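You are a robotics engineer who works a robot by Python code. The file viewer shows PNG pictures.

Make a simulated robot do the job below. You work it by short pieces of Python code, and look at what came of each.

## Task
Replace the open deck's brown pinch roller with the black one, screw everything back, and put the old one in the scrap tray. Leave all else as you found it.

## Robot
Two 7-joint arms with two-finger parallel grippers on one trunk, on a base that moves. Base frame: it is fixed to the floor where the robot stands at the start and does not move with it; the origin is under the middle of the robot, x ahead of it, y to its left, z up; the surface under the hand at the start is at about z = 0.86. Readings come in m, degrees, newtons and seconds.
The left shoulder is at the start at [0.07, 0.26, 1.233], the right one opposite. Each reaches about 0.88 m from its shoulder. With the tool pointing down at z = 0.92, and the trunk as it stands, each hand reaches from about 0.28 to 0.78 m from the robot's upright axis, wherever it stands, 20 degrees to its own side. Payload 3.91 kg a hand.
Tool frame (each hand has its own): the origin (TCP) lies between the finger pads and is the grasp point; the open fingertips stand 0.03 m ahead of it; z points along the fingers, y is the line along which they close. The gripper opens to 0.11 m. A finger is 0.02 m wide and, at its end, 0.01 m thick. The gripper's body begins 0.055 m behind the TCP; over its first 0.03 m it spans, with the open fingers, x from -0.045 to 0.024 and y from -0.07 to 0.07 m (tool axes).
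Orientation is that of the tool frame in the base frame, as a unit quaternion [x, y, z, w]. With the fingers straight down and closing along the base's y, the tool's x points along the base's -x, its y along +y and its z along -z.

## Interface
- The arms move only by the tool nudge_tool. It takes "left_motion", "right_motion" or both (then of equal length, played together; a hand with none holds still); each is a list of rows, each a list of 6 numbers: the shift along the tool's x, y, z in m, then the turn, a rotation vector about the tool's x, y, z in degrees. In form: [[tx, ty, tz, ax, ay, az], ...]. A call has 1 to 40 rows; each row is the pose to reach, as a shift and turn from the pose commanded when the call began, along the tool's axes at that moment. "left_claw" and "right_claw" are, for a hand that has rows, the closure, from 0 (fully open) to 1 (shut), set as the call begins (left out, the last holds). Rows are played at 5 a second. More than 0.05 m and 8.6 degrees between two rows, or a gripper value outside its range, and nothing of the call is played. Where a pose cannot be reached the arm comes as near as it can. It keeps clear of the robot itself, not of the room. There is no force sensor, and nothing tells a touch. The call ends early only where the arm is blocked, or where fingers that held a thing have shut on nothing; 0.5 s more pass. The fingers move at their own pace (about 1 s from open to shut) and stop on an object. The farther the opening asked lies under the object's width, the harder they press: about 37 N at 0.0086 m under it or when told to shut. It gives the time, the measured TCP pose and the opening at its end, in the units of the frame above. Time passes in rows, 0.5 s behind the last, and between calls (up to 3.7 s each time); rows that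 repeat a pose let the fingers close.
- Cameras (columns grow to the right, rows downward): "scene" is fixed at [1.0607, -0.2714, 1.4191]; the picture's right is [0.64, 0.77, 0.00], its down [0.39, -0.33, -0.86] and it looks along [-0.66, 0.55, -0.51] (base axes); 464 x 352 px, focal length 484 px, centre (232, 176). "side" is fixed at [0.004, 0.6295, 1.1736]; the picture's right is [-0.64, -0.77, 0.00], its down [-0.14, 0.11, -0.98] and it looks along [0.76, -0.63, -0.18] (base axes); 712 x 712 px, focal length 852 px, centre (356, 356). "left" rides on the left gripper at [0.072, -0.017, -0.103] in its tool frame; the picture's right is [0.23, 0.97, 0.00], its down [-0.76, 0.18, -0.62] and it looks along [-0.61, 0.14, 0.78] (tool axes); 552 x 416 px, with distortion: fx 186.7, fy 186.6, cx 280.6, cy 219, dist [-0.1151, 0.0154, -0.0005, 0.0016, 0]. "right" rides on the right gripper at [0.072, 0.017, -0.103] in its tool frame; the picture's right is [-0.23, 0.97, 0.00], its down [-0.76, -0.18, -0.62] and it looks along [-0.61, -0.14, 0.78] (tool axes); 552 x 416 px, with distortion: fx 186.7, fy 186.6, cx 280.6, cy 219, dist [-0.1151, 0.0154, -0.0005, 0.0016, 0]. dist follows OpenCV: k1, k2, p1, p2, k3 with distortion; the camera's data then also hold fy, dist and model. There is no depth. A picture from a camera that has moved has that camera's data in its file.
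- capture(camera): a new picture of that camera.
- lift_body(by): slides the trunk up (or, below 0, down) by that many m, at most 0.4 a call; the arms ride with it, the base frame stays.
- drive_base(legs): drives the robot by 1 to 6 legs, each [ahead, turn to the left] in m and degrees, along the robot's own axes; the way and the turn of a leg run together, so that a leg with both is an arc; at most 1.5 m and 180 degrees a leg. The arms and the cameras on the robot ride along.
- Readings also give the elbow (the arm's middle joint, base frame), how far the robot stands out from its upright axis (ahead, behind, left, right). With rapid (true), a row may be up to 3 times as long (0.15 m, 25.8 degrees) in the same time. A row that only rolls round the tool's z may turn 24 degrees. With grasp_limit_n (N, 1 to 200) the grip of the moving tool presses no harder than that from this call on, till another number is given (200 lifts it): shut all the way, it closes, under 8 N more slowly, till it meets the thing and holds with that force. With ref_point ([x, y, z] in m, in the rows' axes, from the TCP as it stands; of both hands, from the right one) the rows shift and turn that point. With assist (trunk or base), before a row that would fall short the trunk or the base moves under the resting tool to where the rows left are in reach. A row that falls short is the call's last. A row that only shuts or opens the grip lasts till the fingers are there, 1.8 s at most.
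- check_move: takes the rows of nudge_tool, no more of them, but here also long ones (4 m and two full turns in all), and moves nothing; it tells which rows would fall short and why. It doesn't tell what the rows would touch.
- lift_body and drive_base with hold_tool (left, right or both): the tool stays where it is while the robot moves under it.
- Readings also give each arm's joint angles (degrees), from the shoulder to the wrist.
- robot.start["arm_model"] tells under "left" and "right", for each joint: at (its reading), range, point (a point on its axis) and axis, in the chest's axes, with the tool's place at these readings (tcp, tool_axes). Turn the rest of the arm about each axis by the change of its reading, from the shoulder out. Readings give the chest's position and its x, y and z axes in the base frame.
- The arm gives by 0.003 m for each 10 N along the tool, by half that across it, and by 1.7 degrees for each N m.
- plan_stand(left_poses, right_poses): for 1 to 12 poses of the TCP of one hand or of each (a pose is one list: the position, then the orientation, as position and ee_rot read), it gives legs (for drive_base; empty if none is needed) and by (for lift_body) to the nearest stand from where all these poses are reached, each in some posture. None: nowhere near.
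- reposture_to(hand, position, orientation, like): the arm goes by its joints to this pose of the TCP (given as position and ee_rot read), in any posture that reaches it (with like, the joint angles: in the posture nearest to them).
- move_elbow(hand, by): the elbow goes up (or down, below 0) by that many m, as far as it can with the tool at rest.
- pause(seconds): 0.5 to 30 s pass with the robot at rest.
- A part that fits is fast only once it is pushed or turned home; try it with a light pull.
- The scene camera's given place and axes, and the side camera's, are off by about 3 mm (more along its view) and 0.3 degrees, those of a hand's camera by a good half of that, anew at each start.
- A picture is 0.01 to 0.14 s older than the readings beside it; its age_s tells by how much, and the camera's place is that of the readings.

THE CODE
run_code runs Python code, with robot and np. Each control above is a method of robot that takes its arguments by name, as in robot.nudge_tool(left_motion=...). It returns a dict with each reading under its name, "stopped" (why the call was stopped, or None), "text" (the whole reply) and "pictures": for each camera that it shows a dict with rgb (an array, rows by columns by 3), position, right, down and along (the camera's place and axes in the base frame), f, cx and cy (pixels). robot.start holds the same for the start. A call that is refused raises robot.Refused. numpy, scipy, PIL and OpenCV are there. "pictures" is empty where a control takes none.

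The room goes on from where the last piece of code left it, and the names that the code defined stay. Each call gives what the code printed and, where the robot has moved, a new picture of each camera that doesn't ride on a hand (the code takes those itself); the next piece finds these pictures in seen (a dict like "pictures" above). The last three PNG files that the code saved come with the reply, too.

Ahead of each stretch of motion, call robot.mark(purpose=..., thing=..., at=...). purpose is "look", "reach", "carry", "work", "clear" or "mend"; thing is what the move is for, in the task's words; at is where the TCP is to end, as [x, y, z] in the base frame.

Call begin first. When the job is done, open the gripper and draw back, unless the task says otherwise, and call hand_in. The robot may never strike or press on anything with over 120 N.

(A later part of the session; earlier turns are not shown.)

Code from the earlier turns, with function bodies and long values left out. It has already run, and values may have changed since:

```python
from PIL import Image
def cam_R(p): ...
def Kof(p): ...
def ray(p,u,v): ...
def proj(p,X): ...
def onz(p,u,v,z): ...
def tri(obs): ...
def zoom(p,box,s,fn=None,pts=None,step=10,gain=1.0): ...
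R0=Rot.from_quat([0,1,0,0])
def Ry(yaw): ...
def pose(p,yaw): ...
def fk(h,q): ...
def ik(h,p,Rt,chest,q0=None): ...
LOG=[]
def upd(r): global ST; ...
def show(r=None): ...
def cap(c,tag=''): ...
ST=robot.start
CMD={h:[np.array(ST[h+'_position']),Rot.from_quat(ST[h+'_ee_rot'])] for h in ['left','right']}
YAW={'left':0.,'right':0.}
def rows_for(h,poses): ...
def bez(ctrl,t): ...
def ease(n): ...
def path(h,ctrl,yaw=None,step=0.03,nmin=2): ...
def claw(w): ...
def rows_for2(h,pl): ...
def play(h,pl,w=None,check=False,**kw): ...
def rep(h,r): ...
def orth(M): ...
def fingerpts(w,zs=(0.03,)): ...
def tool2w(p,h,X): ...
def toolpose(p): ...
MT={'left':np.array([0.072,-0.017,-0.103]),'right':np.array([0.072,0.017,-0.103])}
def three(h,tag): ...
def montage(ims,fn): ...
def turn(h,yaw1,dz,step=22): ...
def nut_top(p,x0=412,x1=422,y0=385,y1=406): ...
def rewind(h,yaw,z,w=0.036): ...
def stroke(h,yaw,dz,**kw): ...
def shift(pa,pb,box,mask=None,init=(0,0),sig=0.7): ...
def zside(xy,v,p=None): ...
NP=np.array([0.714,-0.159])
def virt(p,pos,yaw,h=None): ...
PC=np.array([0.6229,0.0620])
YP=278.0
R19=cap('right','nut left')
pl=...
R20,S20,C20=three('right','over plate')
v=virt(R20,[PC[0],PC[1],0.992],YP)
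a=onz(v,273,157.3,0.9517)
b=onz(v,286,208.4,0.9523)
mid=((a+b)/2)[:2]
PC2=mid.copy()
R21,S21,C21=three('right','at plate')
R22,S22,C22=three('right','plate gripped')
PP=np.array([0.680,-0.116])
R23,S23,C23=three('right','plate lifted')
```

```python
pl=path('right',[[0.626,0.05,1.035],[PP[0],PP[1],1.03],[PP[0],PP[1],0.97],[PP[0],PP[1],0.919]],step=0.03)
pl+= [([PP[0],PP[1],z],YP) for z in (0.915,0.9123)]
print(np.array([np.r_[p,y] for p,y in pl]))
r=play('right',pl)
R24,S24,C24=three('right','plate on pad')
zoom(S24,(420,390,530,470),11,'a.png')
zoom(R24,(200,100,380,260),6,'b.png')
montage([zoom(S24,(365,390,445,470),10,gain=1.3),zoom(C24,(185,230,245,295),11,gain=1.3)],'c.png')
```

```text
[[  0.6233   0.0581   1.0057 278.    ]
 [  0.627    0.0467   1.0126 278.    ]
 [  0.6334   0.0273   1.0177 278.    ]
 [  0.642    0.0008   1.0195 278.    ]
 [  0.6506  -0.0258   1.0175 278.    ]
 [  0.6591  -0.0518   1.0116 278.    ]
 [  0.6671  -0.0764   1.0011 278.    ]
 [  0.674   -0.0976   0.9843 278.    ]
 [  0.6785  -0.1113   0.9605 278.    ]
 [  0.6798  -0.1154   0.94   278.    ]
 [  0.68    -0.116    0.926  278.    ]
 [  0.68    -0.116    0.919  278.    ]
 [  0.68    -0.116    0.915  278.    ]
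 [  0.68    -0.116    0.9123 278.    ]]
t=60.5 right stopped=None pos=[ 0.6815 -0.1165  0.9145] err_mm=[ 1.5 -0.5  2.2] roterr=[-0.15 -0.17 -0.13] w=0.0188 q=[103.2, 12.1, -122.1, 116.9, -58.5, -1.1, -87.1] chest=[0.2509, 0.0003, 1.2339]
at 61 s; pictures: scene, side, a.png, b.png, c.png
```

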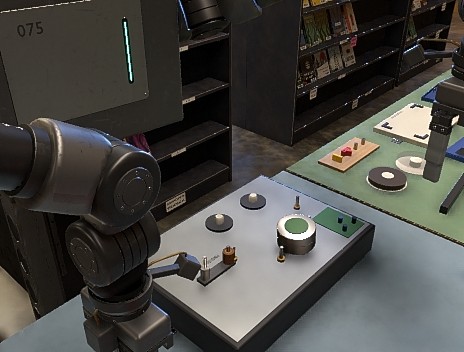

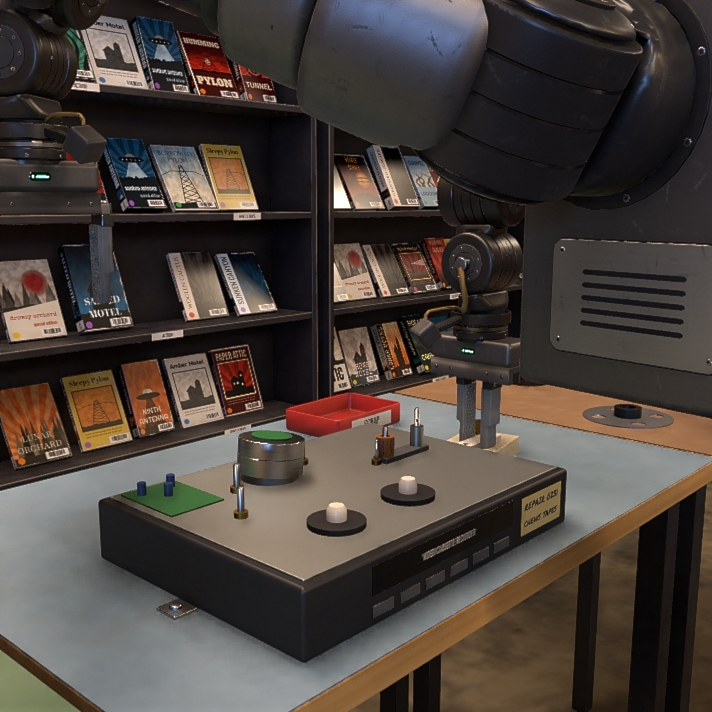

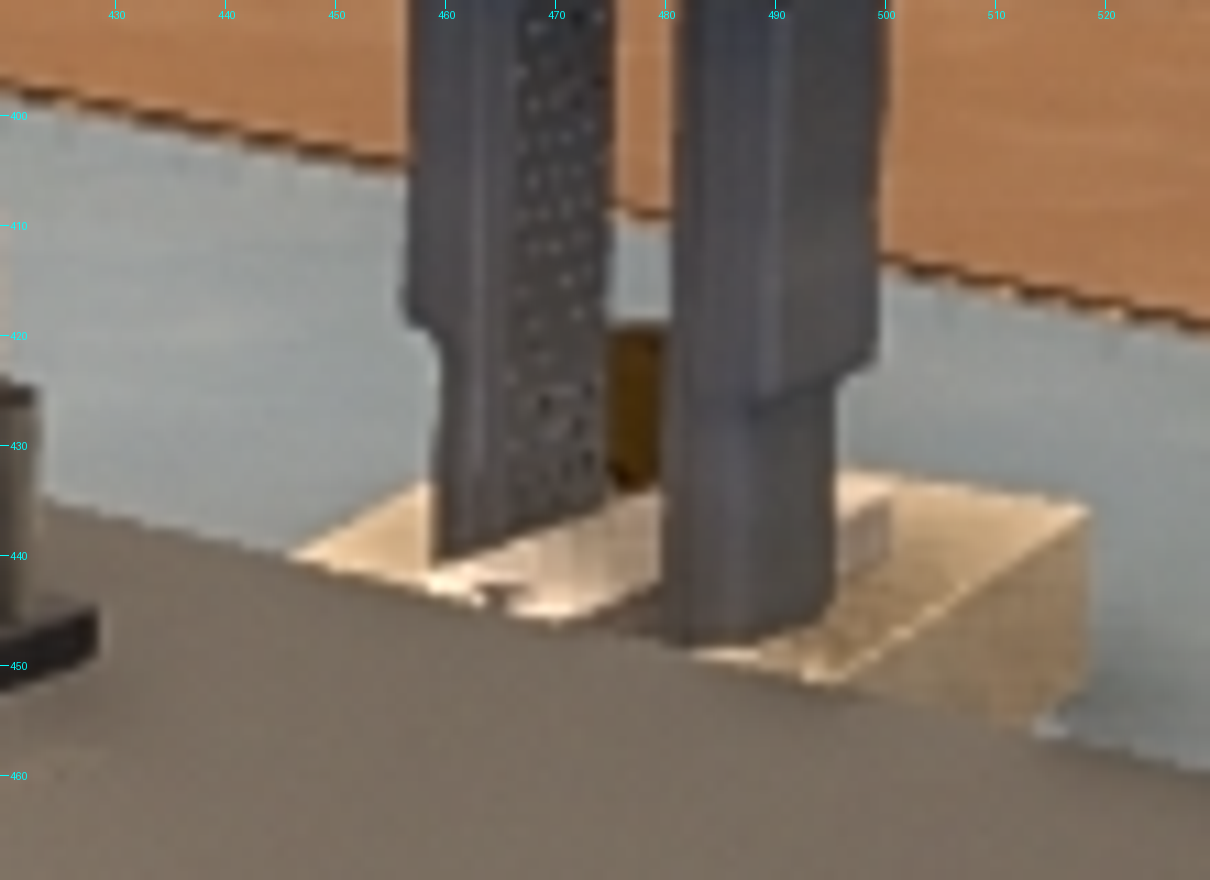

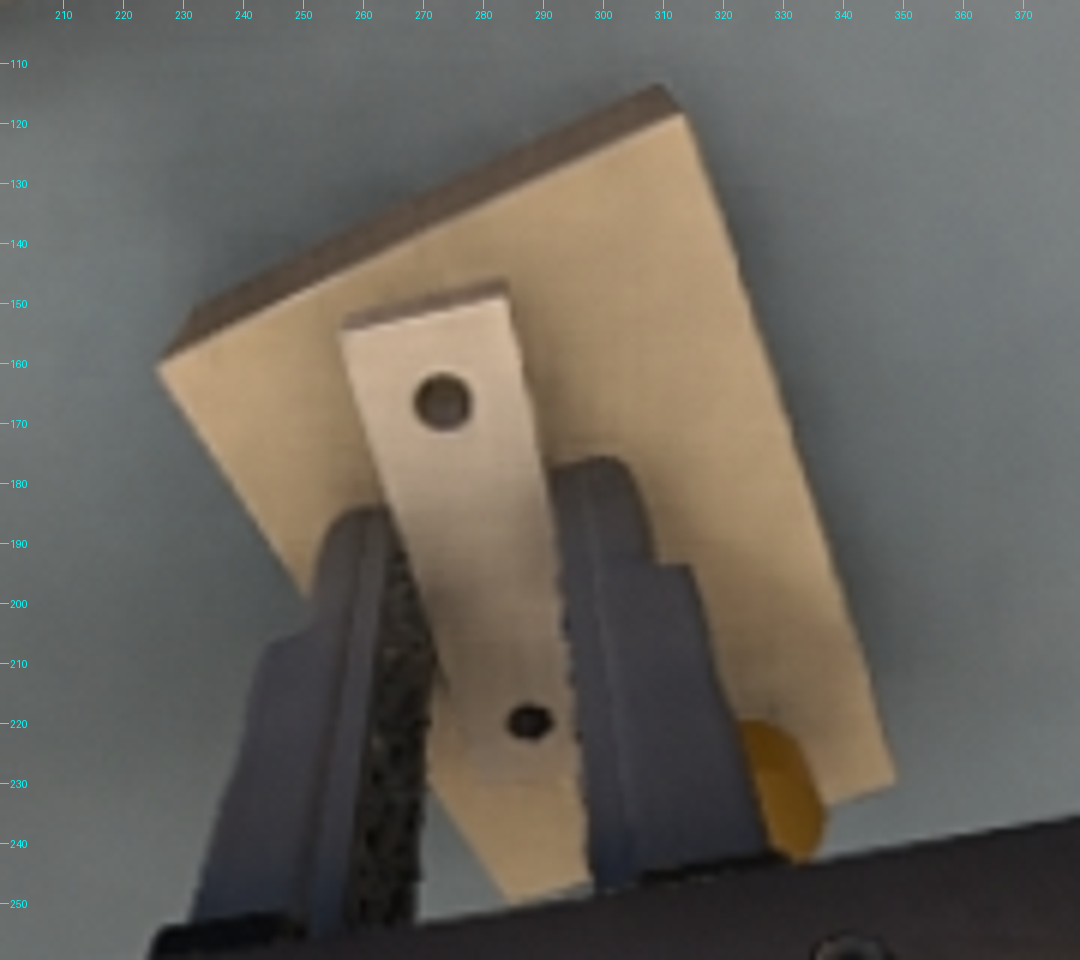

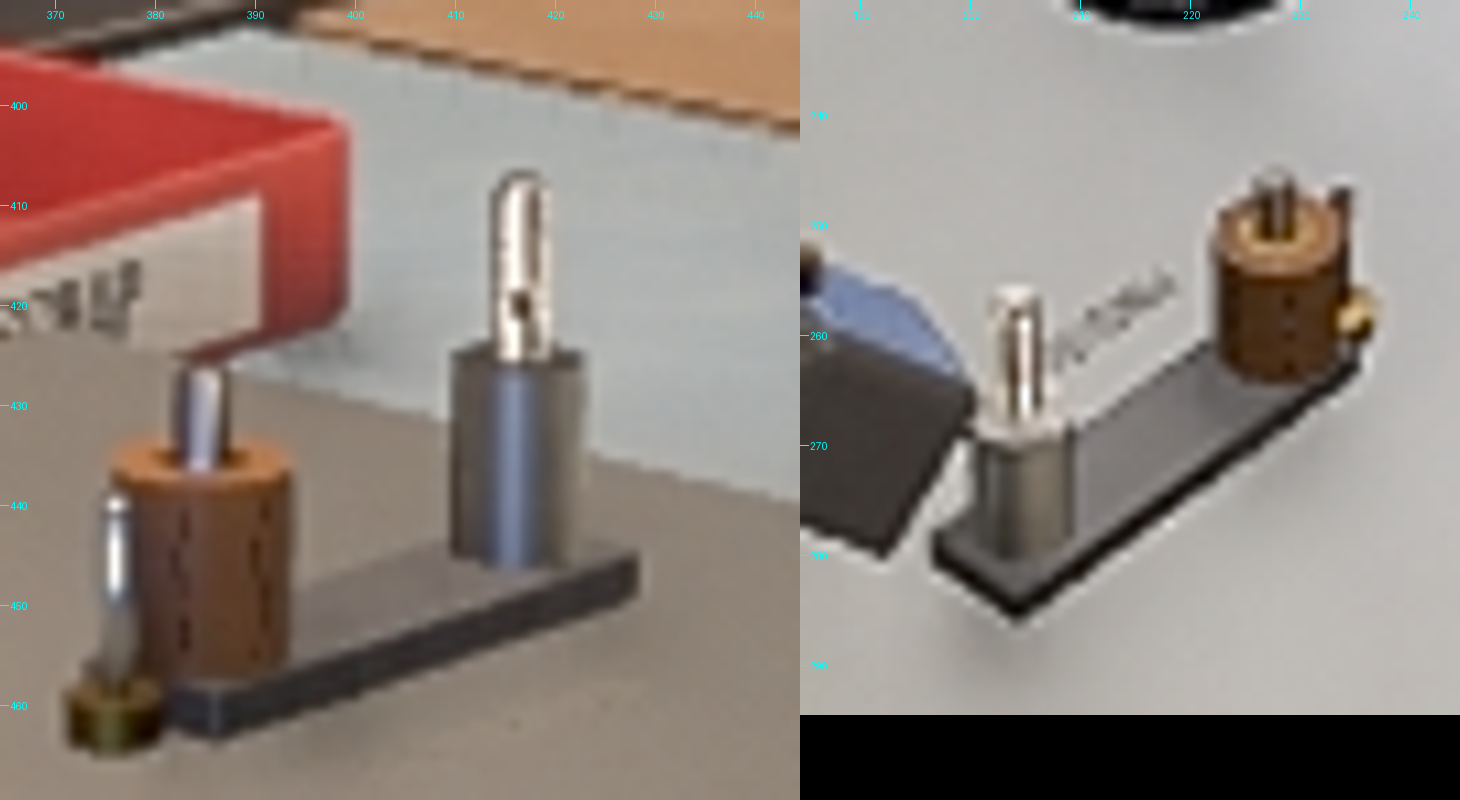

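```python
PIN=np.array([0.6189,0.0867])
print([zside(PIN,vv) for vv in (426.3,435.6,455.2)])
robot.mark(purpose='clear',thing='retaining plate',at=[PP[0],PP[1],0.935])
r=play('right',[([PP[0],PP[1],0.9123],YP),([PP[0],PP[1],0.92],YP),([PP[0],PP[1],0.935],YP)],w=0.032)
R25=cap('right','plate left')
robot.mark(purpose='reach',thing='brown pinch roller',at=[PIN[0],PIN[1],0.960])
pl=path('right',[[PP[0],PP[1],1.04],[PIN[0],PIN[1]-0.04,1.05],[PIN[0],PIN[1],1.04],[PIN[0],PIN[1],0.982]],step=0.035)
print(np.array([np.r_[p,y] for p,y in pl]))
r=play('right',pl)
R26,S26,C26=three('right','over roller')
zoom(R26,(225,120,345,240),8,'a.png',gain=1.2)
montage([zoom(S26,(355,370,515,470),7,gain=1.3),zoom(C26,(190,215,255,295),7,gain=1.3)],'b.png')
zoom(R25,(200,100,380,260),6,'c.png')
```

```text
[0.9531516780956731, 0.9436018798486804, 0.9233482858659008]
t=61.9 right stopped=None pos=[ 0.6798 -0.1152  0.9345] err_mm=[-0.2  0.8 -0.5] roterr=[-0.15 -0.17 -0.13] w=0.0323 q=[105.7, 12.8, -120.5, 118.5, -59.5, 1.2, -86.0] chest=[0.2508, 0.0004, 1.2338]
[[  0.6799  -0.1156   0.9431 278.    ]
 [  0.6787  -0.1125   0.9589 278.    ]
 [  0.6749  -0.1021   0.9804 278.    ]
 [  0.6671  -0.0801   1.0027 278.    ]
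 [  0.6578  -0.0533   1.0182 278.    ]
 [  0.6481  -0.0241   1.0282 278.    ]
 [  0.6386   0.0064   1.0334 278.    ]
 [  0.6296   0.0375   1.0331 278.    ]
 [  0.6221   0.0673   1.0238 278.    ]
 [  0.6193   0.0828   1.0058 278.    ]
 [  0.6189   0.0864   0.9901 278.    ]
 [  0.6189   0.0867   0.982  278.    ]]
t=64.8 right stopped=None pos=[0.6179 0.086  0.9794] err_mm=[-1.  -0.7 -2.6] roterr=[-0.15 -0.17 -0.13] w=0.0323 q=[111.1, -16.5, -109.7, 103.8, -60.5, 13.6, -67.6] chest=[0.2517, 0.0005, 1.2333]
at 65 s; pictures: scene, side, a.png, b.png, c.png
```

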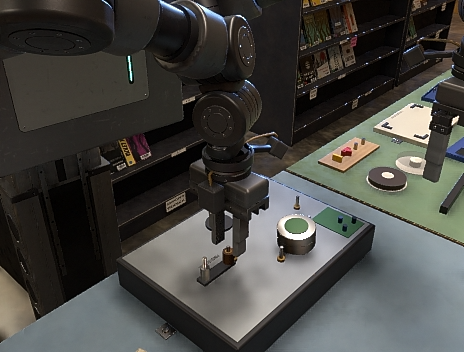

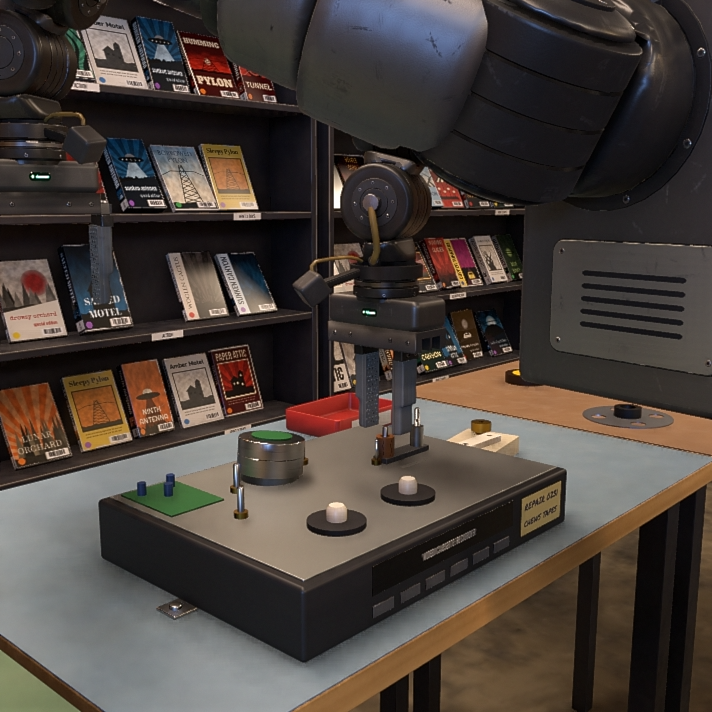

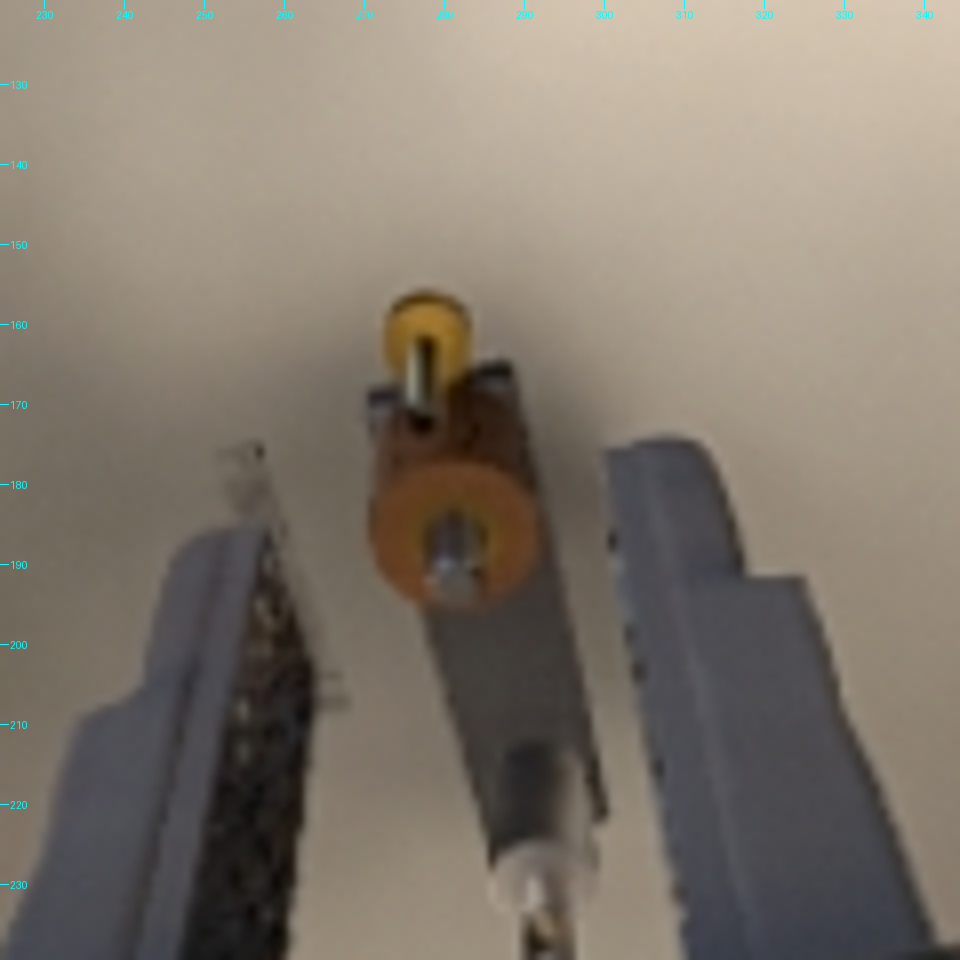

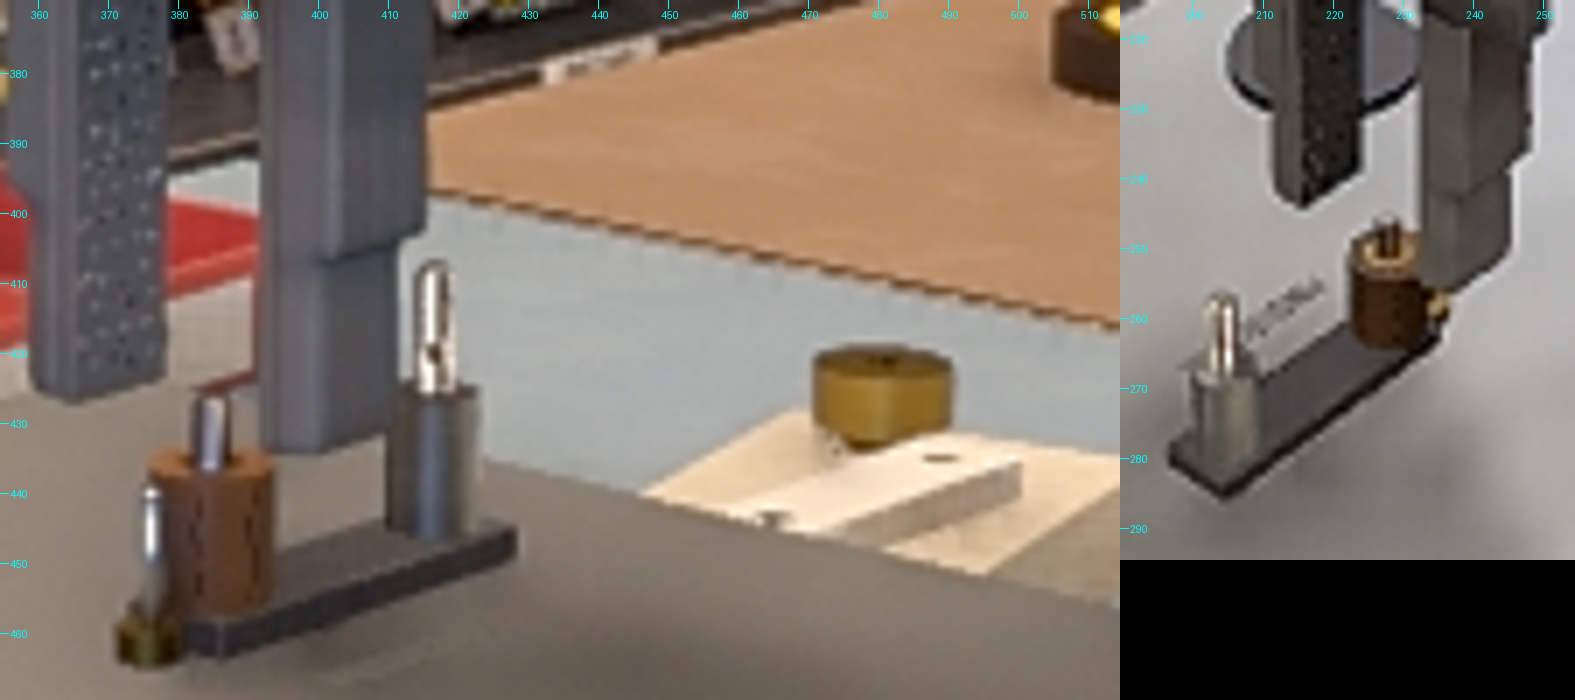

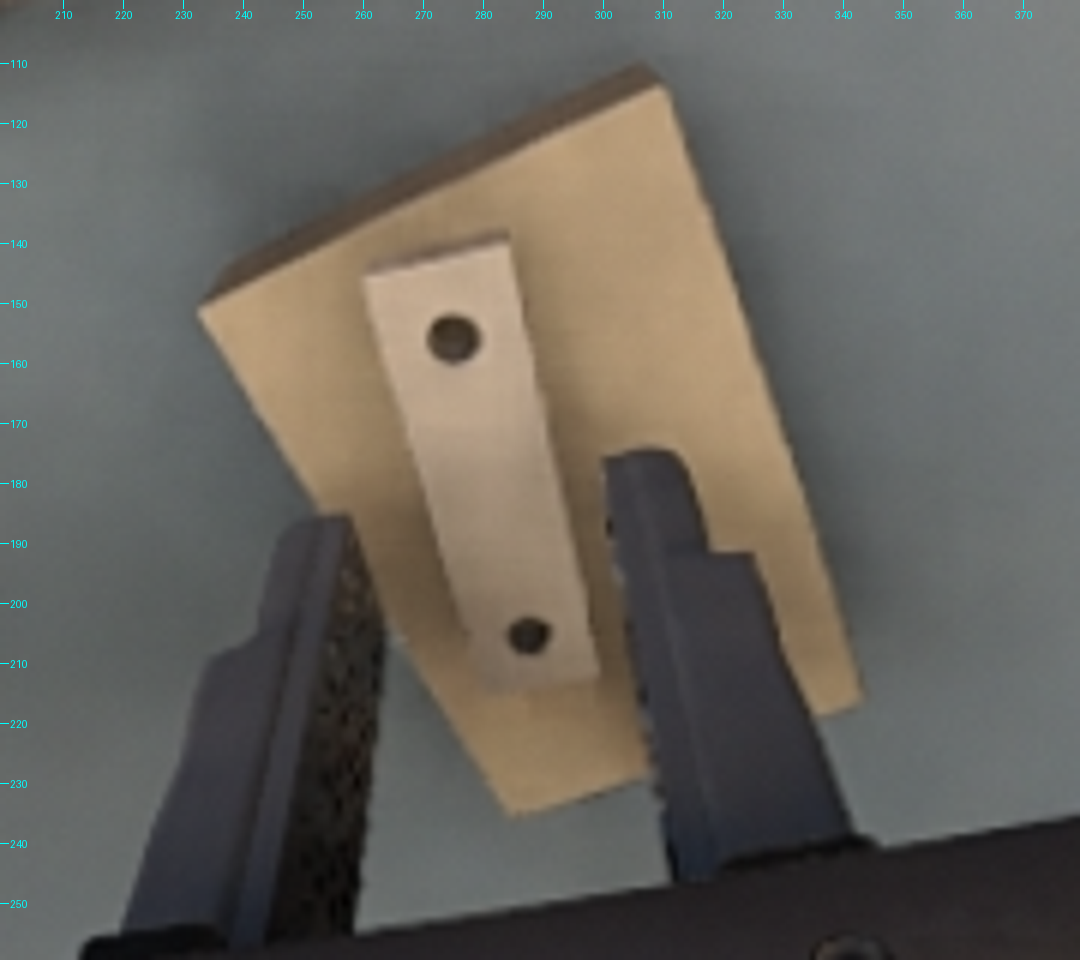

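```python
print(zside(PC,415.2)-0.992,zside(PIN,430.6)-0.982)
v=virt(R26,[PIN[0],PIN[1],0.9815],YP)
a=onz(v,281.3,186.5,0.9436);b=onz(v,281.4,191.3,0.953);print(a,b)
G=((a+b)/2)[:2]
assert np.linalg.norm(G-PIN)<0.0025
r=play('right',path('right',[[G[0],G[1],0.961]],step=0.01))
r=play('right',[([G[0],G[1],0.961],YP)],w=0,grasp_limit_n=15)
R27,S27,C27=three('right','roller gripped')
TR=np.array([0.908,-0.100])
robot.mark(purpose='carry',thing='brown pinch roller',at=[TR[0],TR[1],0.902])
assert ST['right_gripper_width']>0.012
r=play('right',path('right',[[G[0],G[1],1.0]],step=0.01))
R28,S28,C28=three('right','roller lifted')
montage([zoom(R27,(245,145,325,240),9,gain=1.2),zoom(R28,(245,145,325,240),9,gain=1.2)],'a.png')
montage([zoom(S27,(355,370,435,470),9,gain=1.3),zoom(S28,(355,370,435,470),9,gain=1.3)],'b.png')
```

```text
-0.03229286169392953 -0.03325902073116971
[0.6191 0.0862 0.9436] [0.6192 0.087  0.953 ]
t=65.8 right stopped=None pos=[0.6197 0.0874 0.9608] err_mm=[ 0.55  0.8  -0.2 ] roterr=[-0.15 -0.17 -0.13] w=0.0323 q=[108.7, -17.2, -111.7, 103.0, -59.8, 11.5, -68.0] chest=[0.2518, 0.0005, 1.2333]
t=67.2 right stopped=None pos=[0.6192 0.0871 0.9603] err_mm=[ 0.05  0.5  -0.7 ] roterr=[-0.24 -0.1  -0.13] w=0.0168 q=[108.6, -17.2, -111.7, 103.0, -59.8, 11.5, -68.0] chest=[0.2517, 0.0003, 1.2333]
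t=68.7 right stopped=None pos=[0.6192 0.086  0.9976] err_mm=[ 0.05 -0.6  -2.4 ] roterr=[-0.24 -0.1  -0.13] w=0.0168 q=[112.8, -15.8, -107.8, 104.2, -61.5, 15.6, -67.5] chest=[0.2517, 0.0004, 1.2333]
at 69 s; pictures: scene, side, a.png, b.png
```

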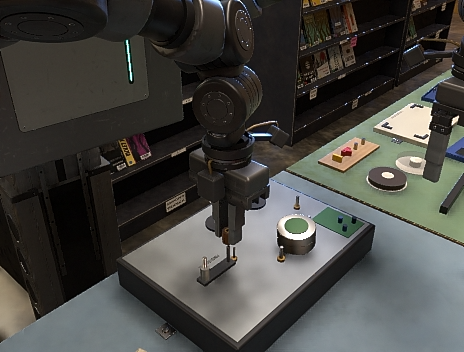

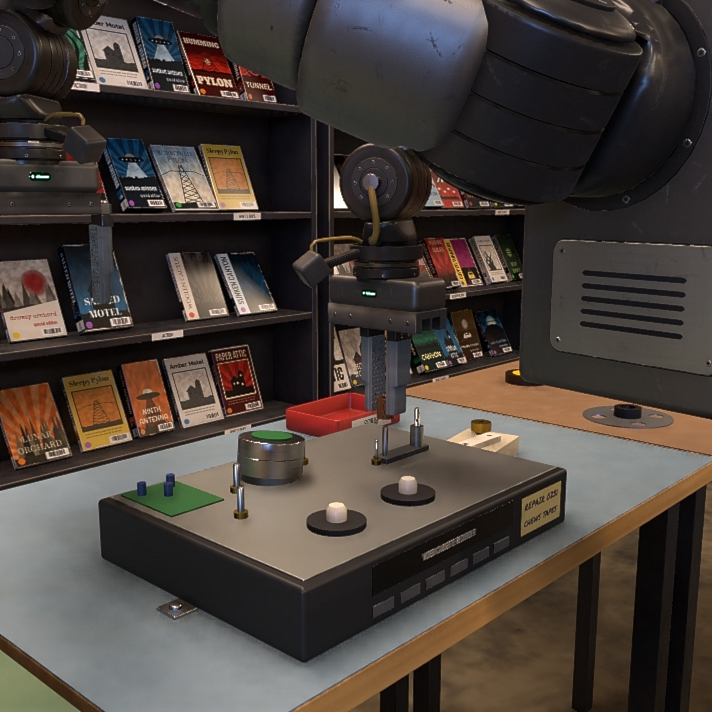

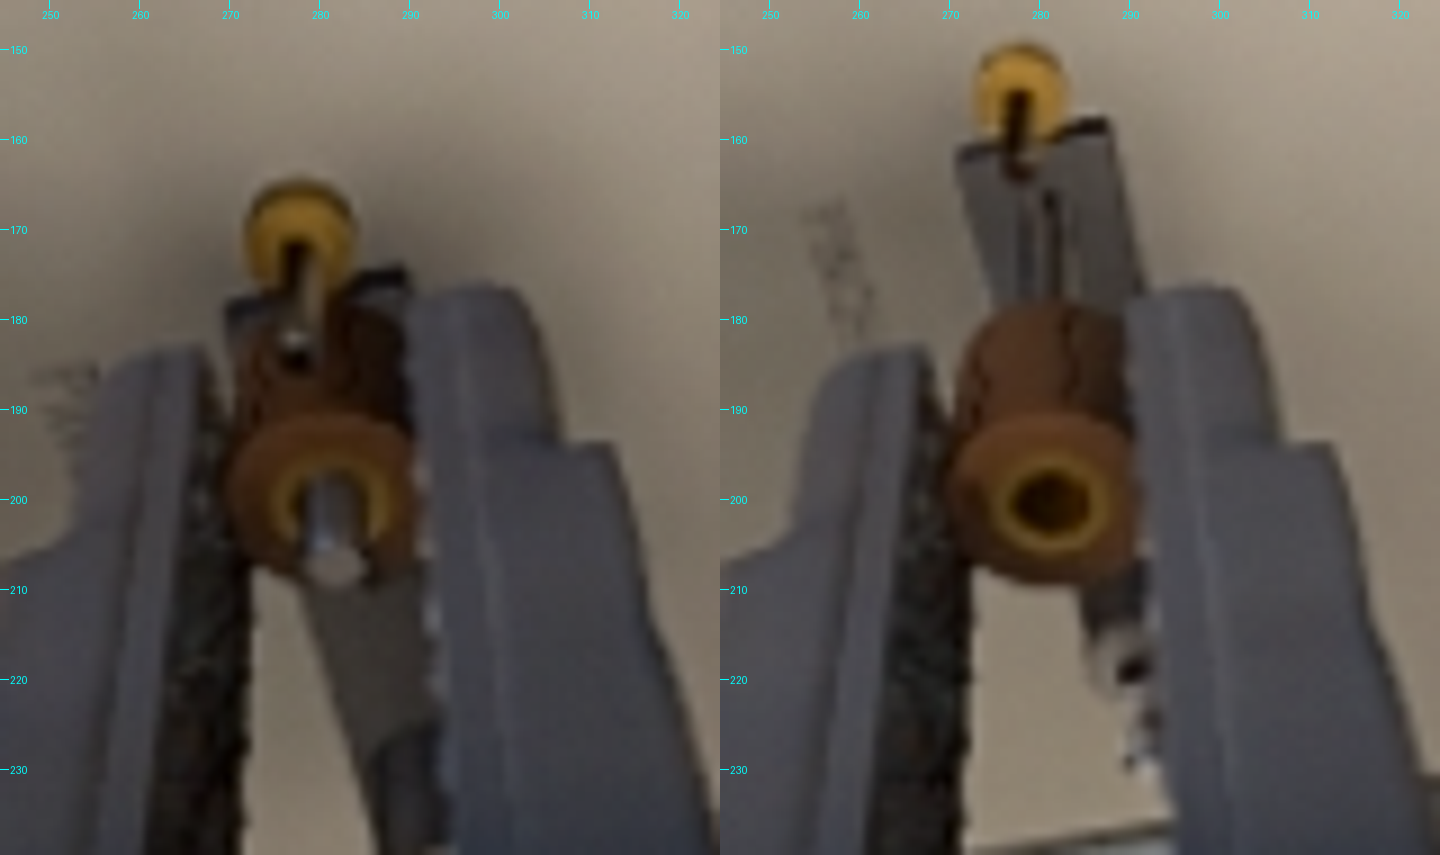

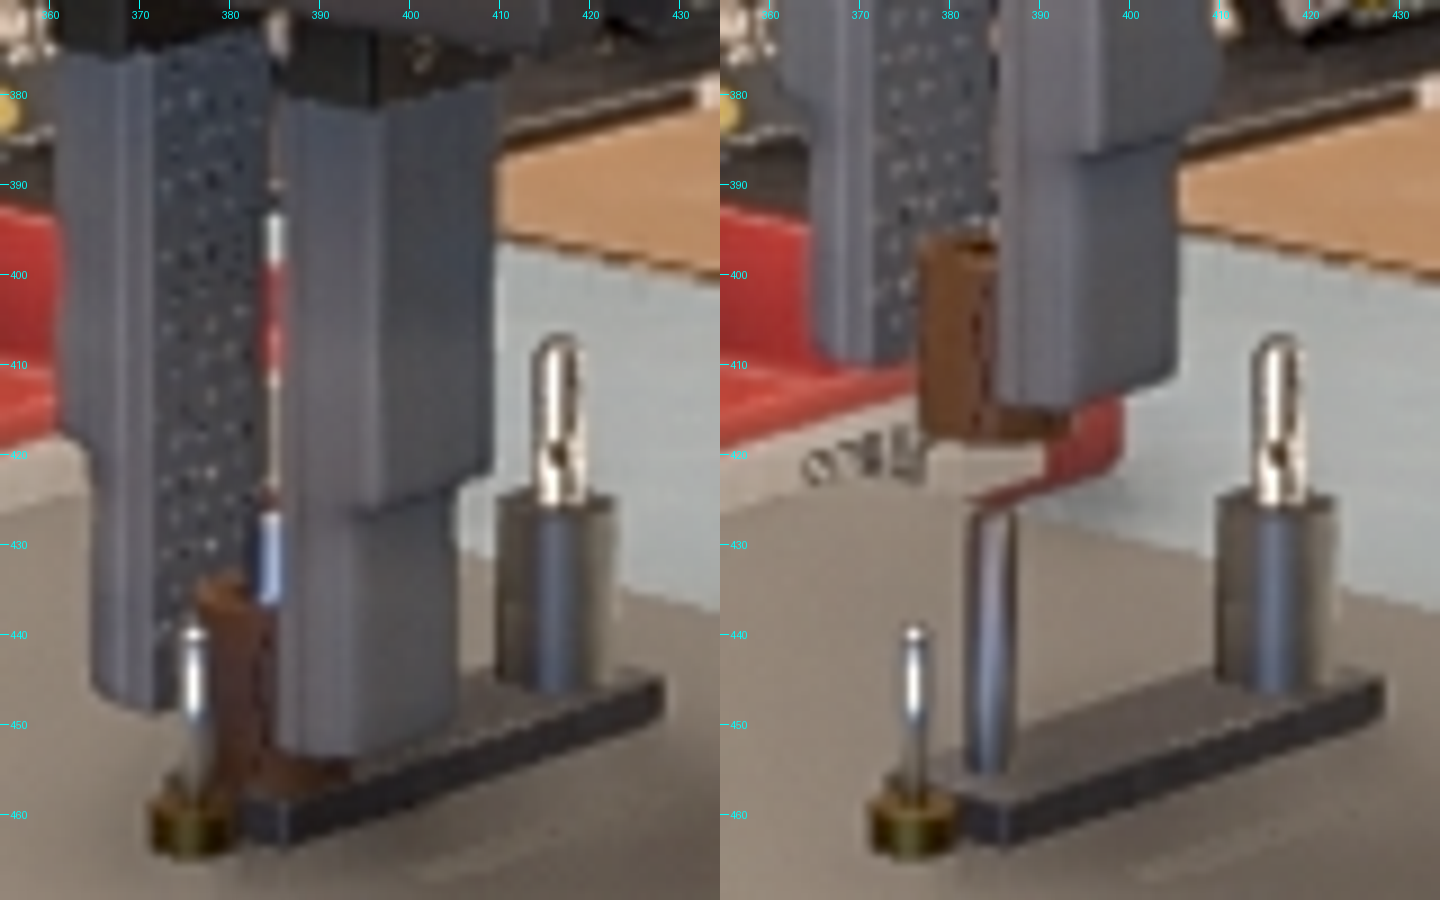

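```python
pl=path('right',[[0.635,0.077,1.04],[TR[0],TR[1],1.03],[TR[0],TR[1],0.98],[TR[0],TR[1],0.908]],step=0.035)
pl+=[([TR[0],TR[1],z],YP) for z in (0.903,0.8997)]
print(np.array([np.r_[p,y] for p,y in pl]))
c=play('right',pl,check=True)
if 'every row' in c['text']:
    r=play('right',pl)
    R29,S29,C29=three('right','roller in tray')
    zoom(R29,(160,70,400,280),5,'a.png')
    zoom(S29,(280,350,440,470),8,'b.png')
```

```text
[[  0.6241   0.0835   1.006  278.    ]
 [  0.6374   0.075    1.0125 278.    ]
 [  0.6584   0.0615   1.0177 278.    ]
 [  0.687    0.043    1.0211 278.    ]
 [  0.7156   0.0245   1.0222 278.    ]
 [  0.7443   0.006    1.0215 278.    ]
 [  0.7729  -0.0125   1.0192 278.    ]
 [  0.8013  -0.0309   1.015  278.    ]
 [  0.8294  -0.0491   1.0084 278.    ]
 [  0.8568  -0.0668   0.9985 278.    ]
 [  0.8823  -0.0833   0.9831 278.    ]
 [  0.9013  -0.0957   0.958  278.    ]
 [  0.9072  -0.0995   0.9336 278.    ]
 [  0.908   -0.1      0.9165 278.    ]
 [  0.908   -0.1      0.908  278.    ]
 [  0.908   -0.1      0.903  278.    ]
 [  0.908   -0.1      0.8997 278.    ]]
every row is in reach
t=72.5 right stopped=None pos=[ 0.9087 -0.1005  0.9014] err_mm=[ 0.7 -0.5  1.7] roterr=[-0.24 -0.1  -0.13] w=0.0168 q=[94.0, -4.9, -129.3, 45.4, -62.3, 29.6, -131.6] chest=[0.2506, -0.0006, 1.23]
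at 72 s; pictures: scene, side, a.png, b.png
```

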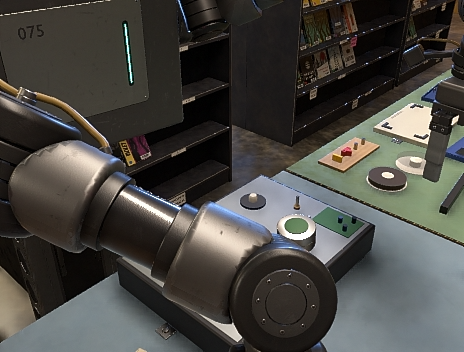

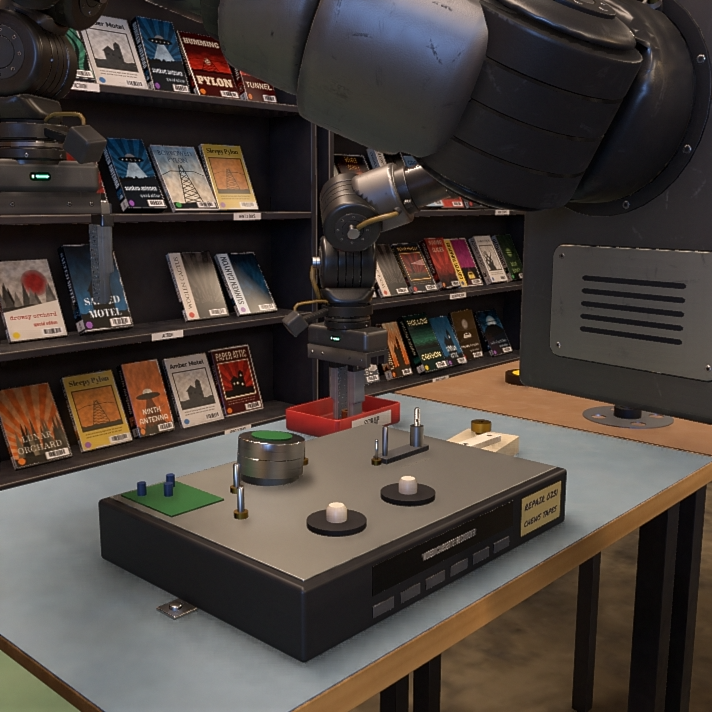

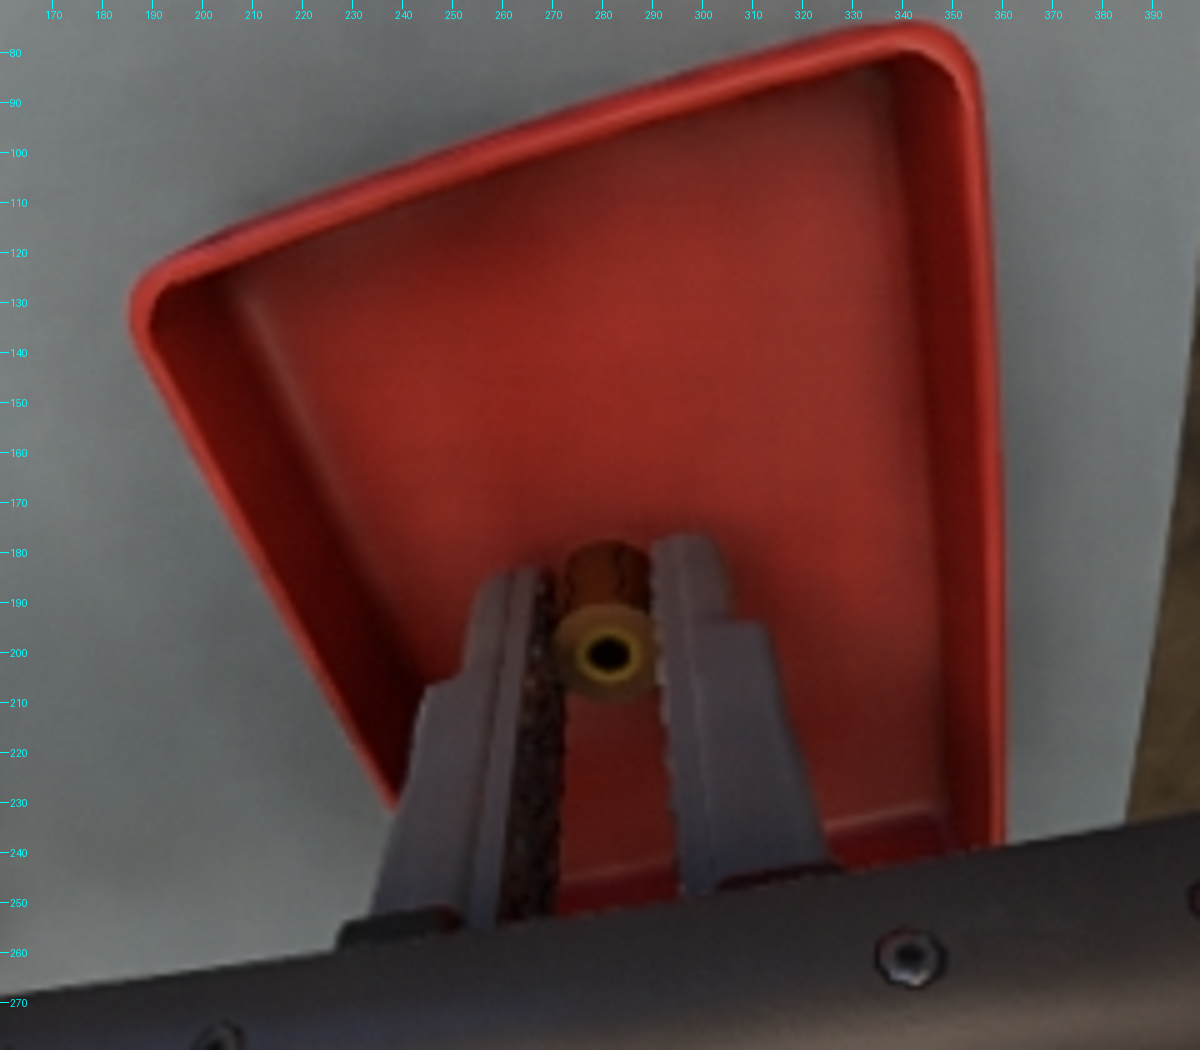

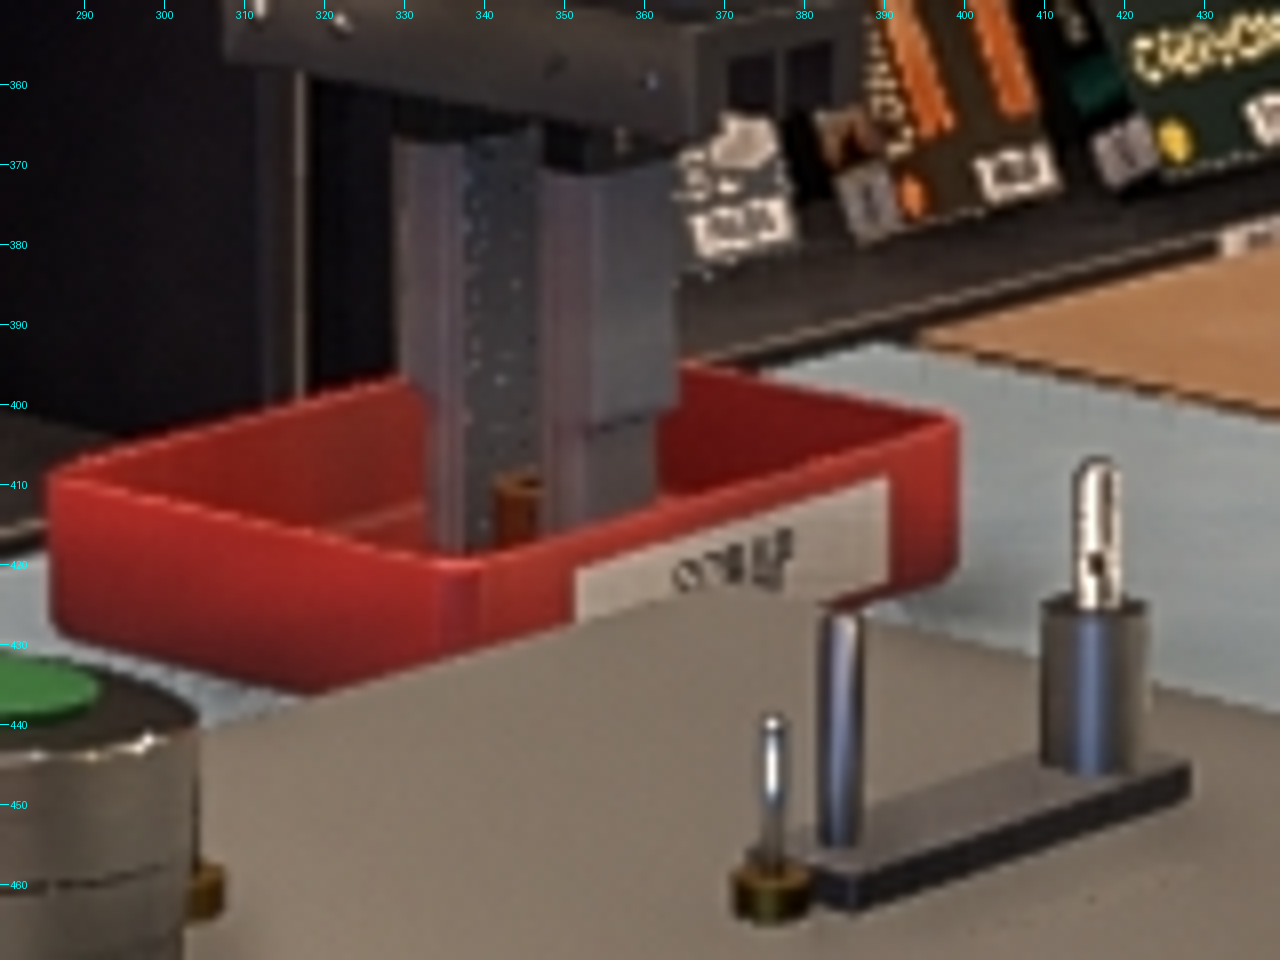

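```python
robot.mark(purpose='clear',thing='brown pinch roller',at=[PP[0],PP[1],0.935])
save=(CMD['right'][0].copy())
CMD['right'][0]=np.array([TR[0],TR[1],0.92])
pl2=path('right',[[TR[0],TR[1],1.0],[PP[0],PP[1],1.0],[PP[0],PP[1],0.935]],step=0.035)
CMD['right'][0]=save
pl=[(save,YP),([TR[0],TR[1],0.908],YP),([TR[0],TR[1],0.92],YP)]+pl2
print(np.array([np.r_[p,y] for p,y in pl]))
r=play('right',pl,w=0.032)
R30=cap('right','wait over plate');S30=cap('side','bare pin');C30=cap('scene','bare pin')
print([p['left_p'] for p in LOG if p['cam']=='right'][4:])
lp=np.mean([p['left_p'] for p in LOG if p['cam']=='right'][4:],0);print(lp,ST['left_position'],ST['left_ee_rot'])
L3=cap('left','before reach')
Image.fromarray(R30['rgb']).resize((1104,832),Image.LANCZOS).save('r.png')
zoom(L3,(290,150,325,178),30,'b.png',step=5,gain=1.5)
print(onz(L3,307.5,165.7,0.8795))
```

```text
[[  0.908   -0.1      0.8997 278.    ]
 [  0.908   -0.1      0.908  278.    ]
 [  0.908   -0.1      0.92   278.    ]
 [  0.9071  -0.1001   0.9286 278.    ]
 [  0.8999  -0.1006   0.9441 278.    ]
 [  0.8805  -0.1019   0.9609 278.    ]
 [  0.8488  -0.1042   0.9739 278.    ]
 [  0.815   -0.1065   0.9803 278.    ]
 [  0.7807  -0.1089   0.982  278.    ]
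 [  0.7465  -0.1113   0.9791 278.    ]
 [  0.7132  -0.1137   0.9704 278.    ]
 [  0.6911  -0.1152   0.9575 278.    ]
 [  0.6814  -0.1159   0.9435 278.    ]
 [  0.68    -0.116    0.935  278.    ]]
t=76.0 right stopped=None pos=[ 0.6796 -0.1155  0.9352] err_mm=[-0.4  0.5  0.2] roterr=[ 0.09 -0.08 -0.13] w=0.0316 q=[100.0, 15.8, -111.0, 118.1, -69.4, 0.0, -87.4] chest=[0.2506, -0.0007, 1.23]
[array([0.8   , 0.355 , 1.1046]), array([0.8001, 0.3552, 1.1045]), array([0.8002, 0.3555, 1.1044]), array([0.8001, 0.355 , 1.1046]), array([0.8002, 0.3549, 1.1046]), array([0.8001, 0.3548, 1.1047]), array([0.8   , 0.3545, 1.1046]), array([0.7995, 0.3547, 1.1048]), array([0.8001, 0.355 , 1.1044]), array([0.7998, 0.3546, 1.1046]), array([0.7999, 0.3547, 1.1047]), array([0.7999, 0.3543, 1.1048]), array([0.8002, 0.3554, 1.1046]), array([0.8003, 0.3552, 1.1046]), array([0.8004, 0.3549, 1.1047]), array([0.8001, 0.355 , 1.1049]), array([0.8004, 0.355 , 1.1047]), array([0.8004, 0.3553, 1.1047]), array([0.8004, 0.3553, 1.1046]), array([0.8002, 0.3553, 1.1046]), array([0.8004, 0.3553, 1.1046]), array([0.8003, 0.3551, 1.1048]), array([0.8002, 0.3552, 1.1047]), array([0.8003, 0.3553, 1.1046]), array([0.8003, 0.3551, 1.1046]), array([0.8003, 0.3552, 1.1046]), array([0.8004, 0.3551, 1.1048]), array([0.8004, 0.355 , 1.1047])]
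[0.8002 0.355  1.1046] [0.8004, 0.355, 1.1047] [0.0, 1.0, 0.0, 0.0]
[0.8487 0.4151 0.8795]
at 76 s; pictures: scene, side, r.png, b.png
```

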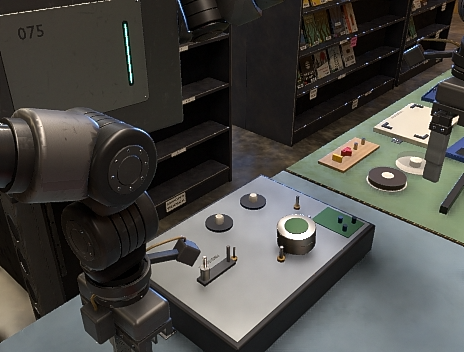

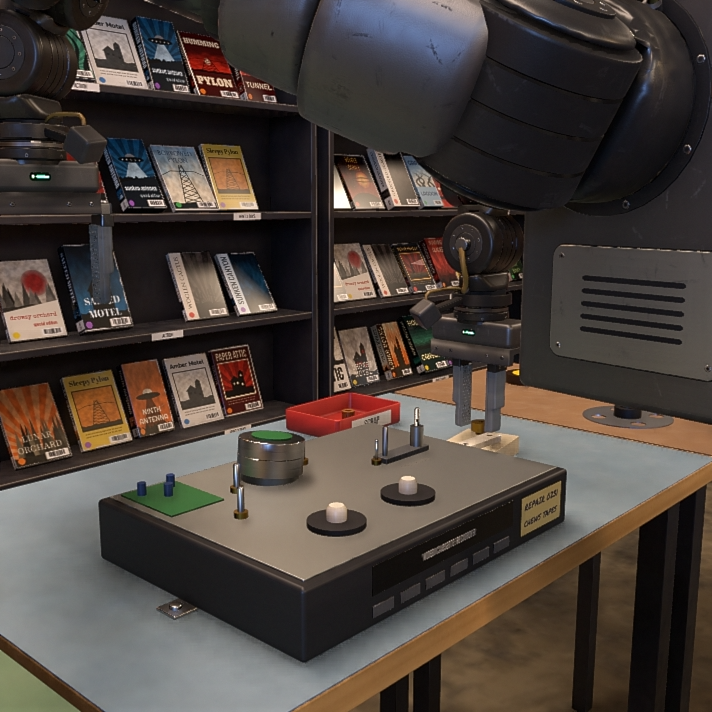

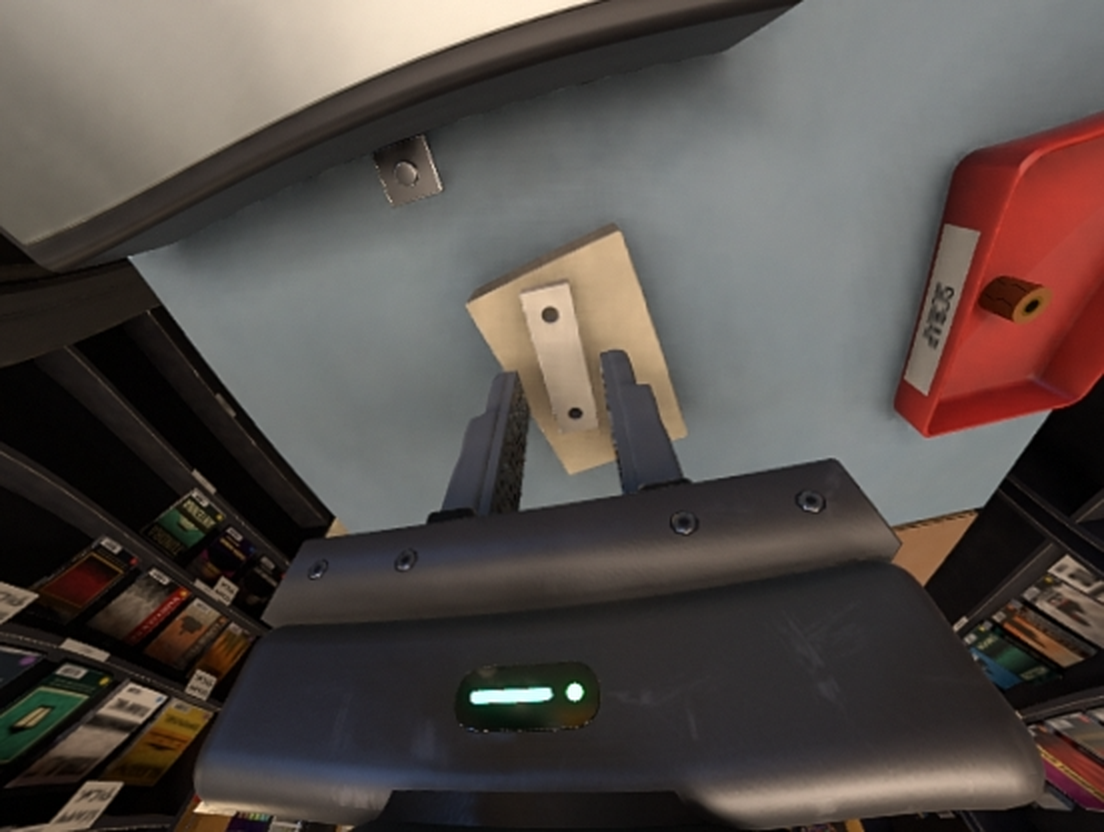

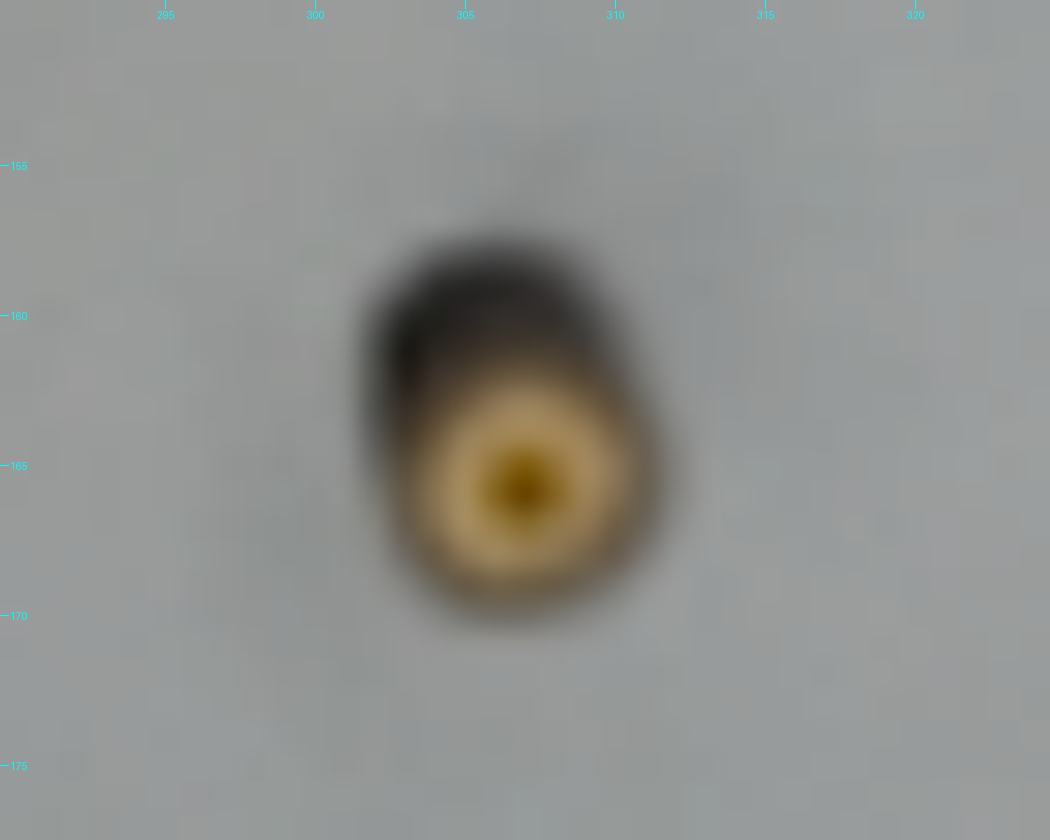

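```python
CMD['left']=[lp.copy(),R0];YAW['left']=0.
B=np.array([0.8485,0.4142]);YB=-55.
robot.mark(purpose='reach',thing='black pinch roller',at=[B[0],B[1],0.897])
pl=path('left',[[B[0],B[1],1.03],[B[0],B[1],0.925]],yaw=YB,step=0.03)
c=play('left',pl,check=True)
if 'every row' in c['text']:
    r=play('left',pl,w=0.0323)
    L4=cap('left','over black')
    zoom(L4,(225,150,335,240),10,'a.png',gain=1.5)
    zoom(R30,(225,150,335,240),10,'b.png',gain=1.5)
    Image.fromarray(L4['rgb']).resize((1104,832),Image.LANCZOS).save('l.png')
```

```text
every row is in reach
t=78.5 left stopped=None pos=[0.8481 0.4122 0.9252] err_mm=[-0.4 -2.   0.2] roterr=[ 0.15  0.05 -0.18] w=0.0328 q=[100.2, 38.2, -123.5, 72.8, -66.2, 15.3, 70.3] chest=[0.25, 0.0001, 1.2339]
at 79 s; pictures: scene, side, a.png, b.png, l.png
```

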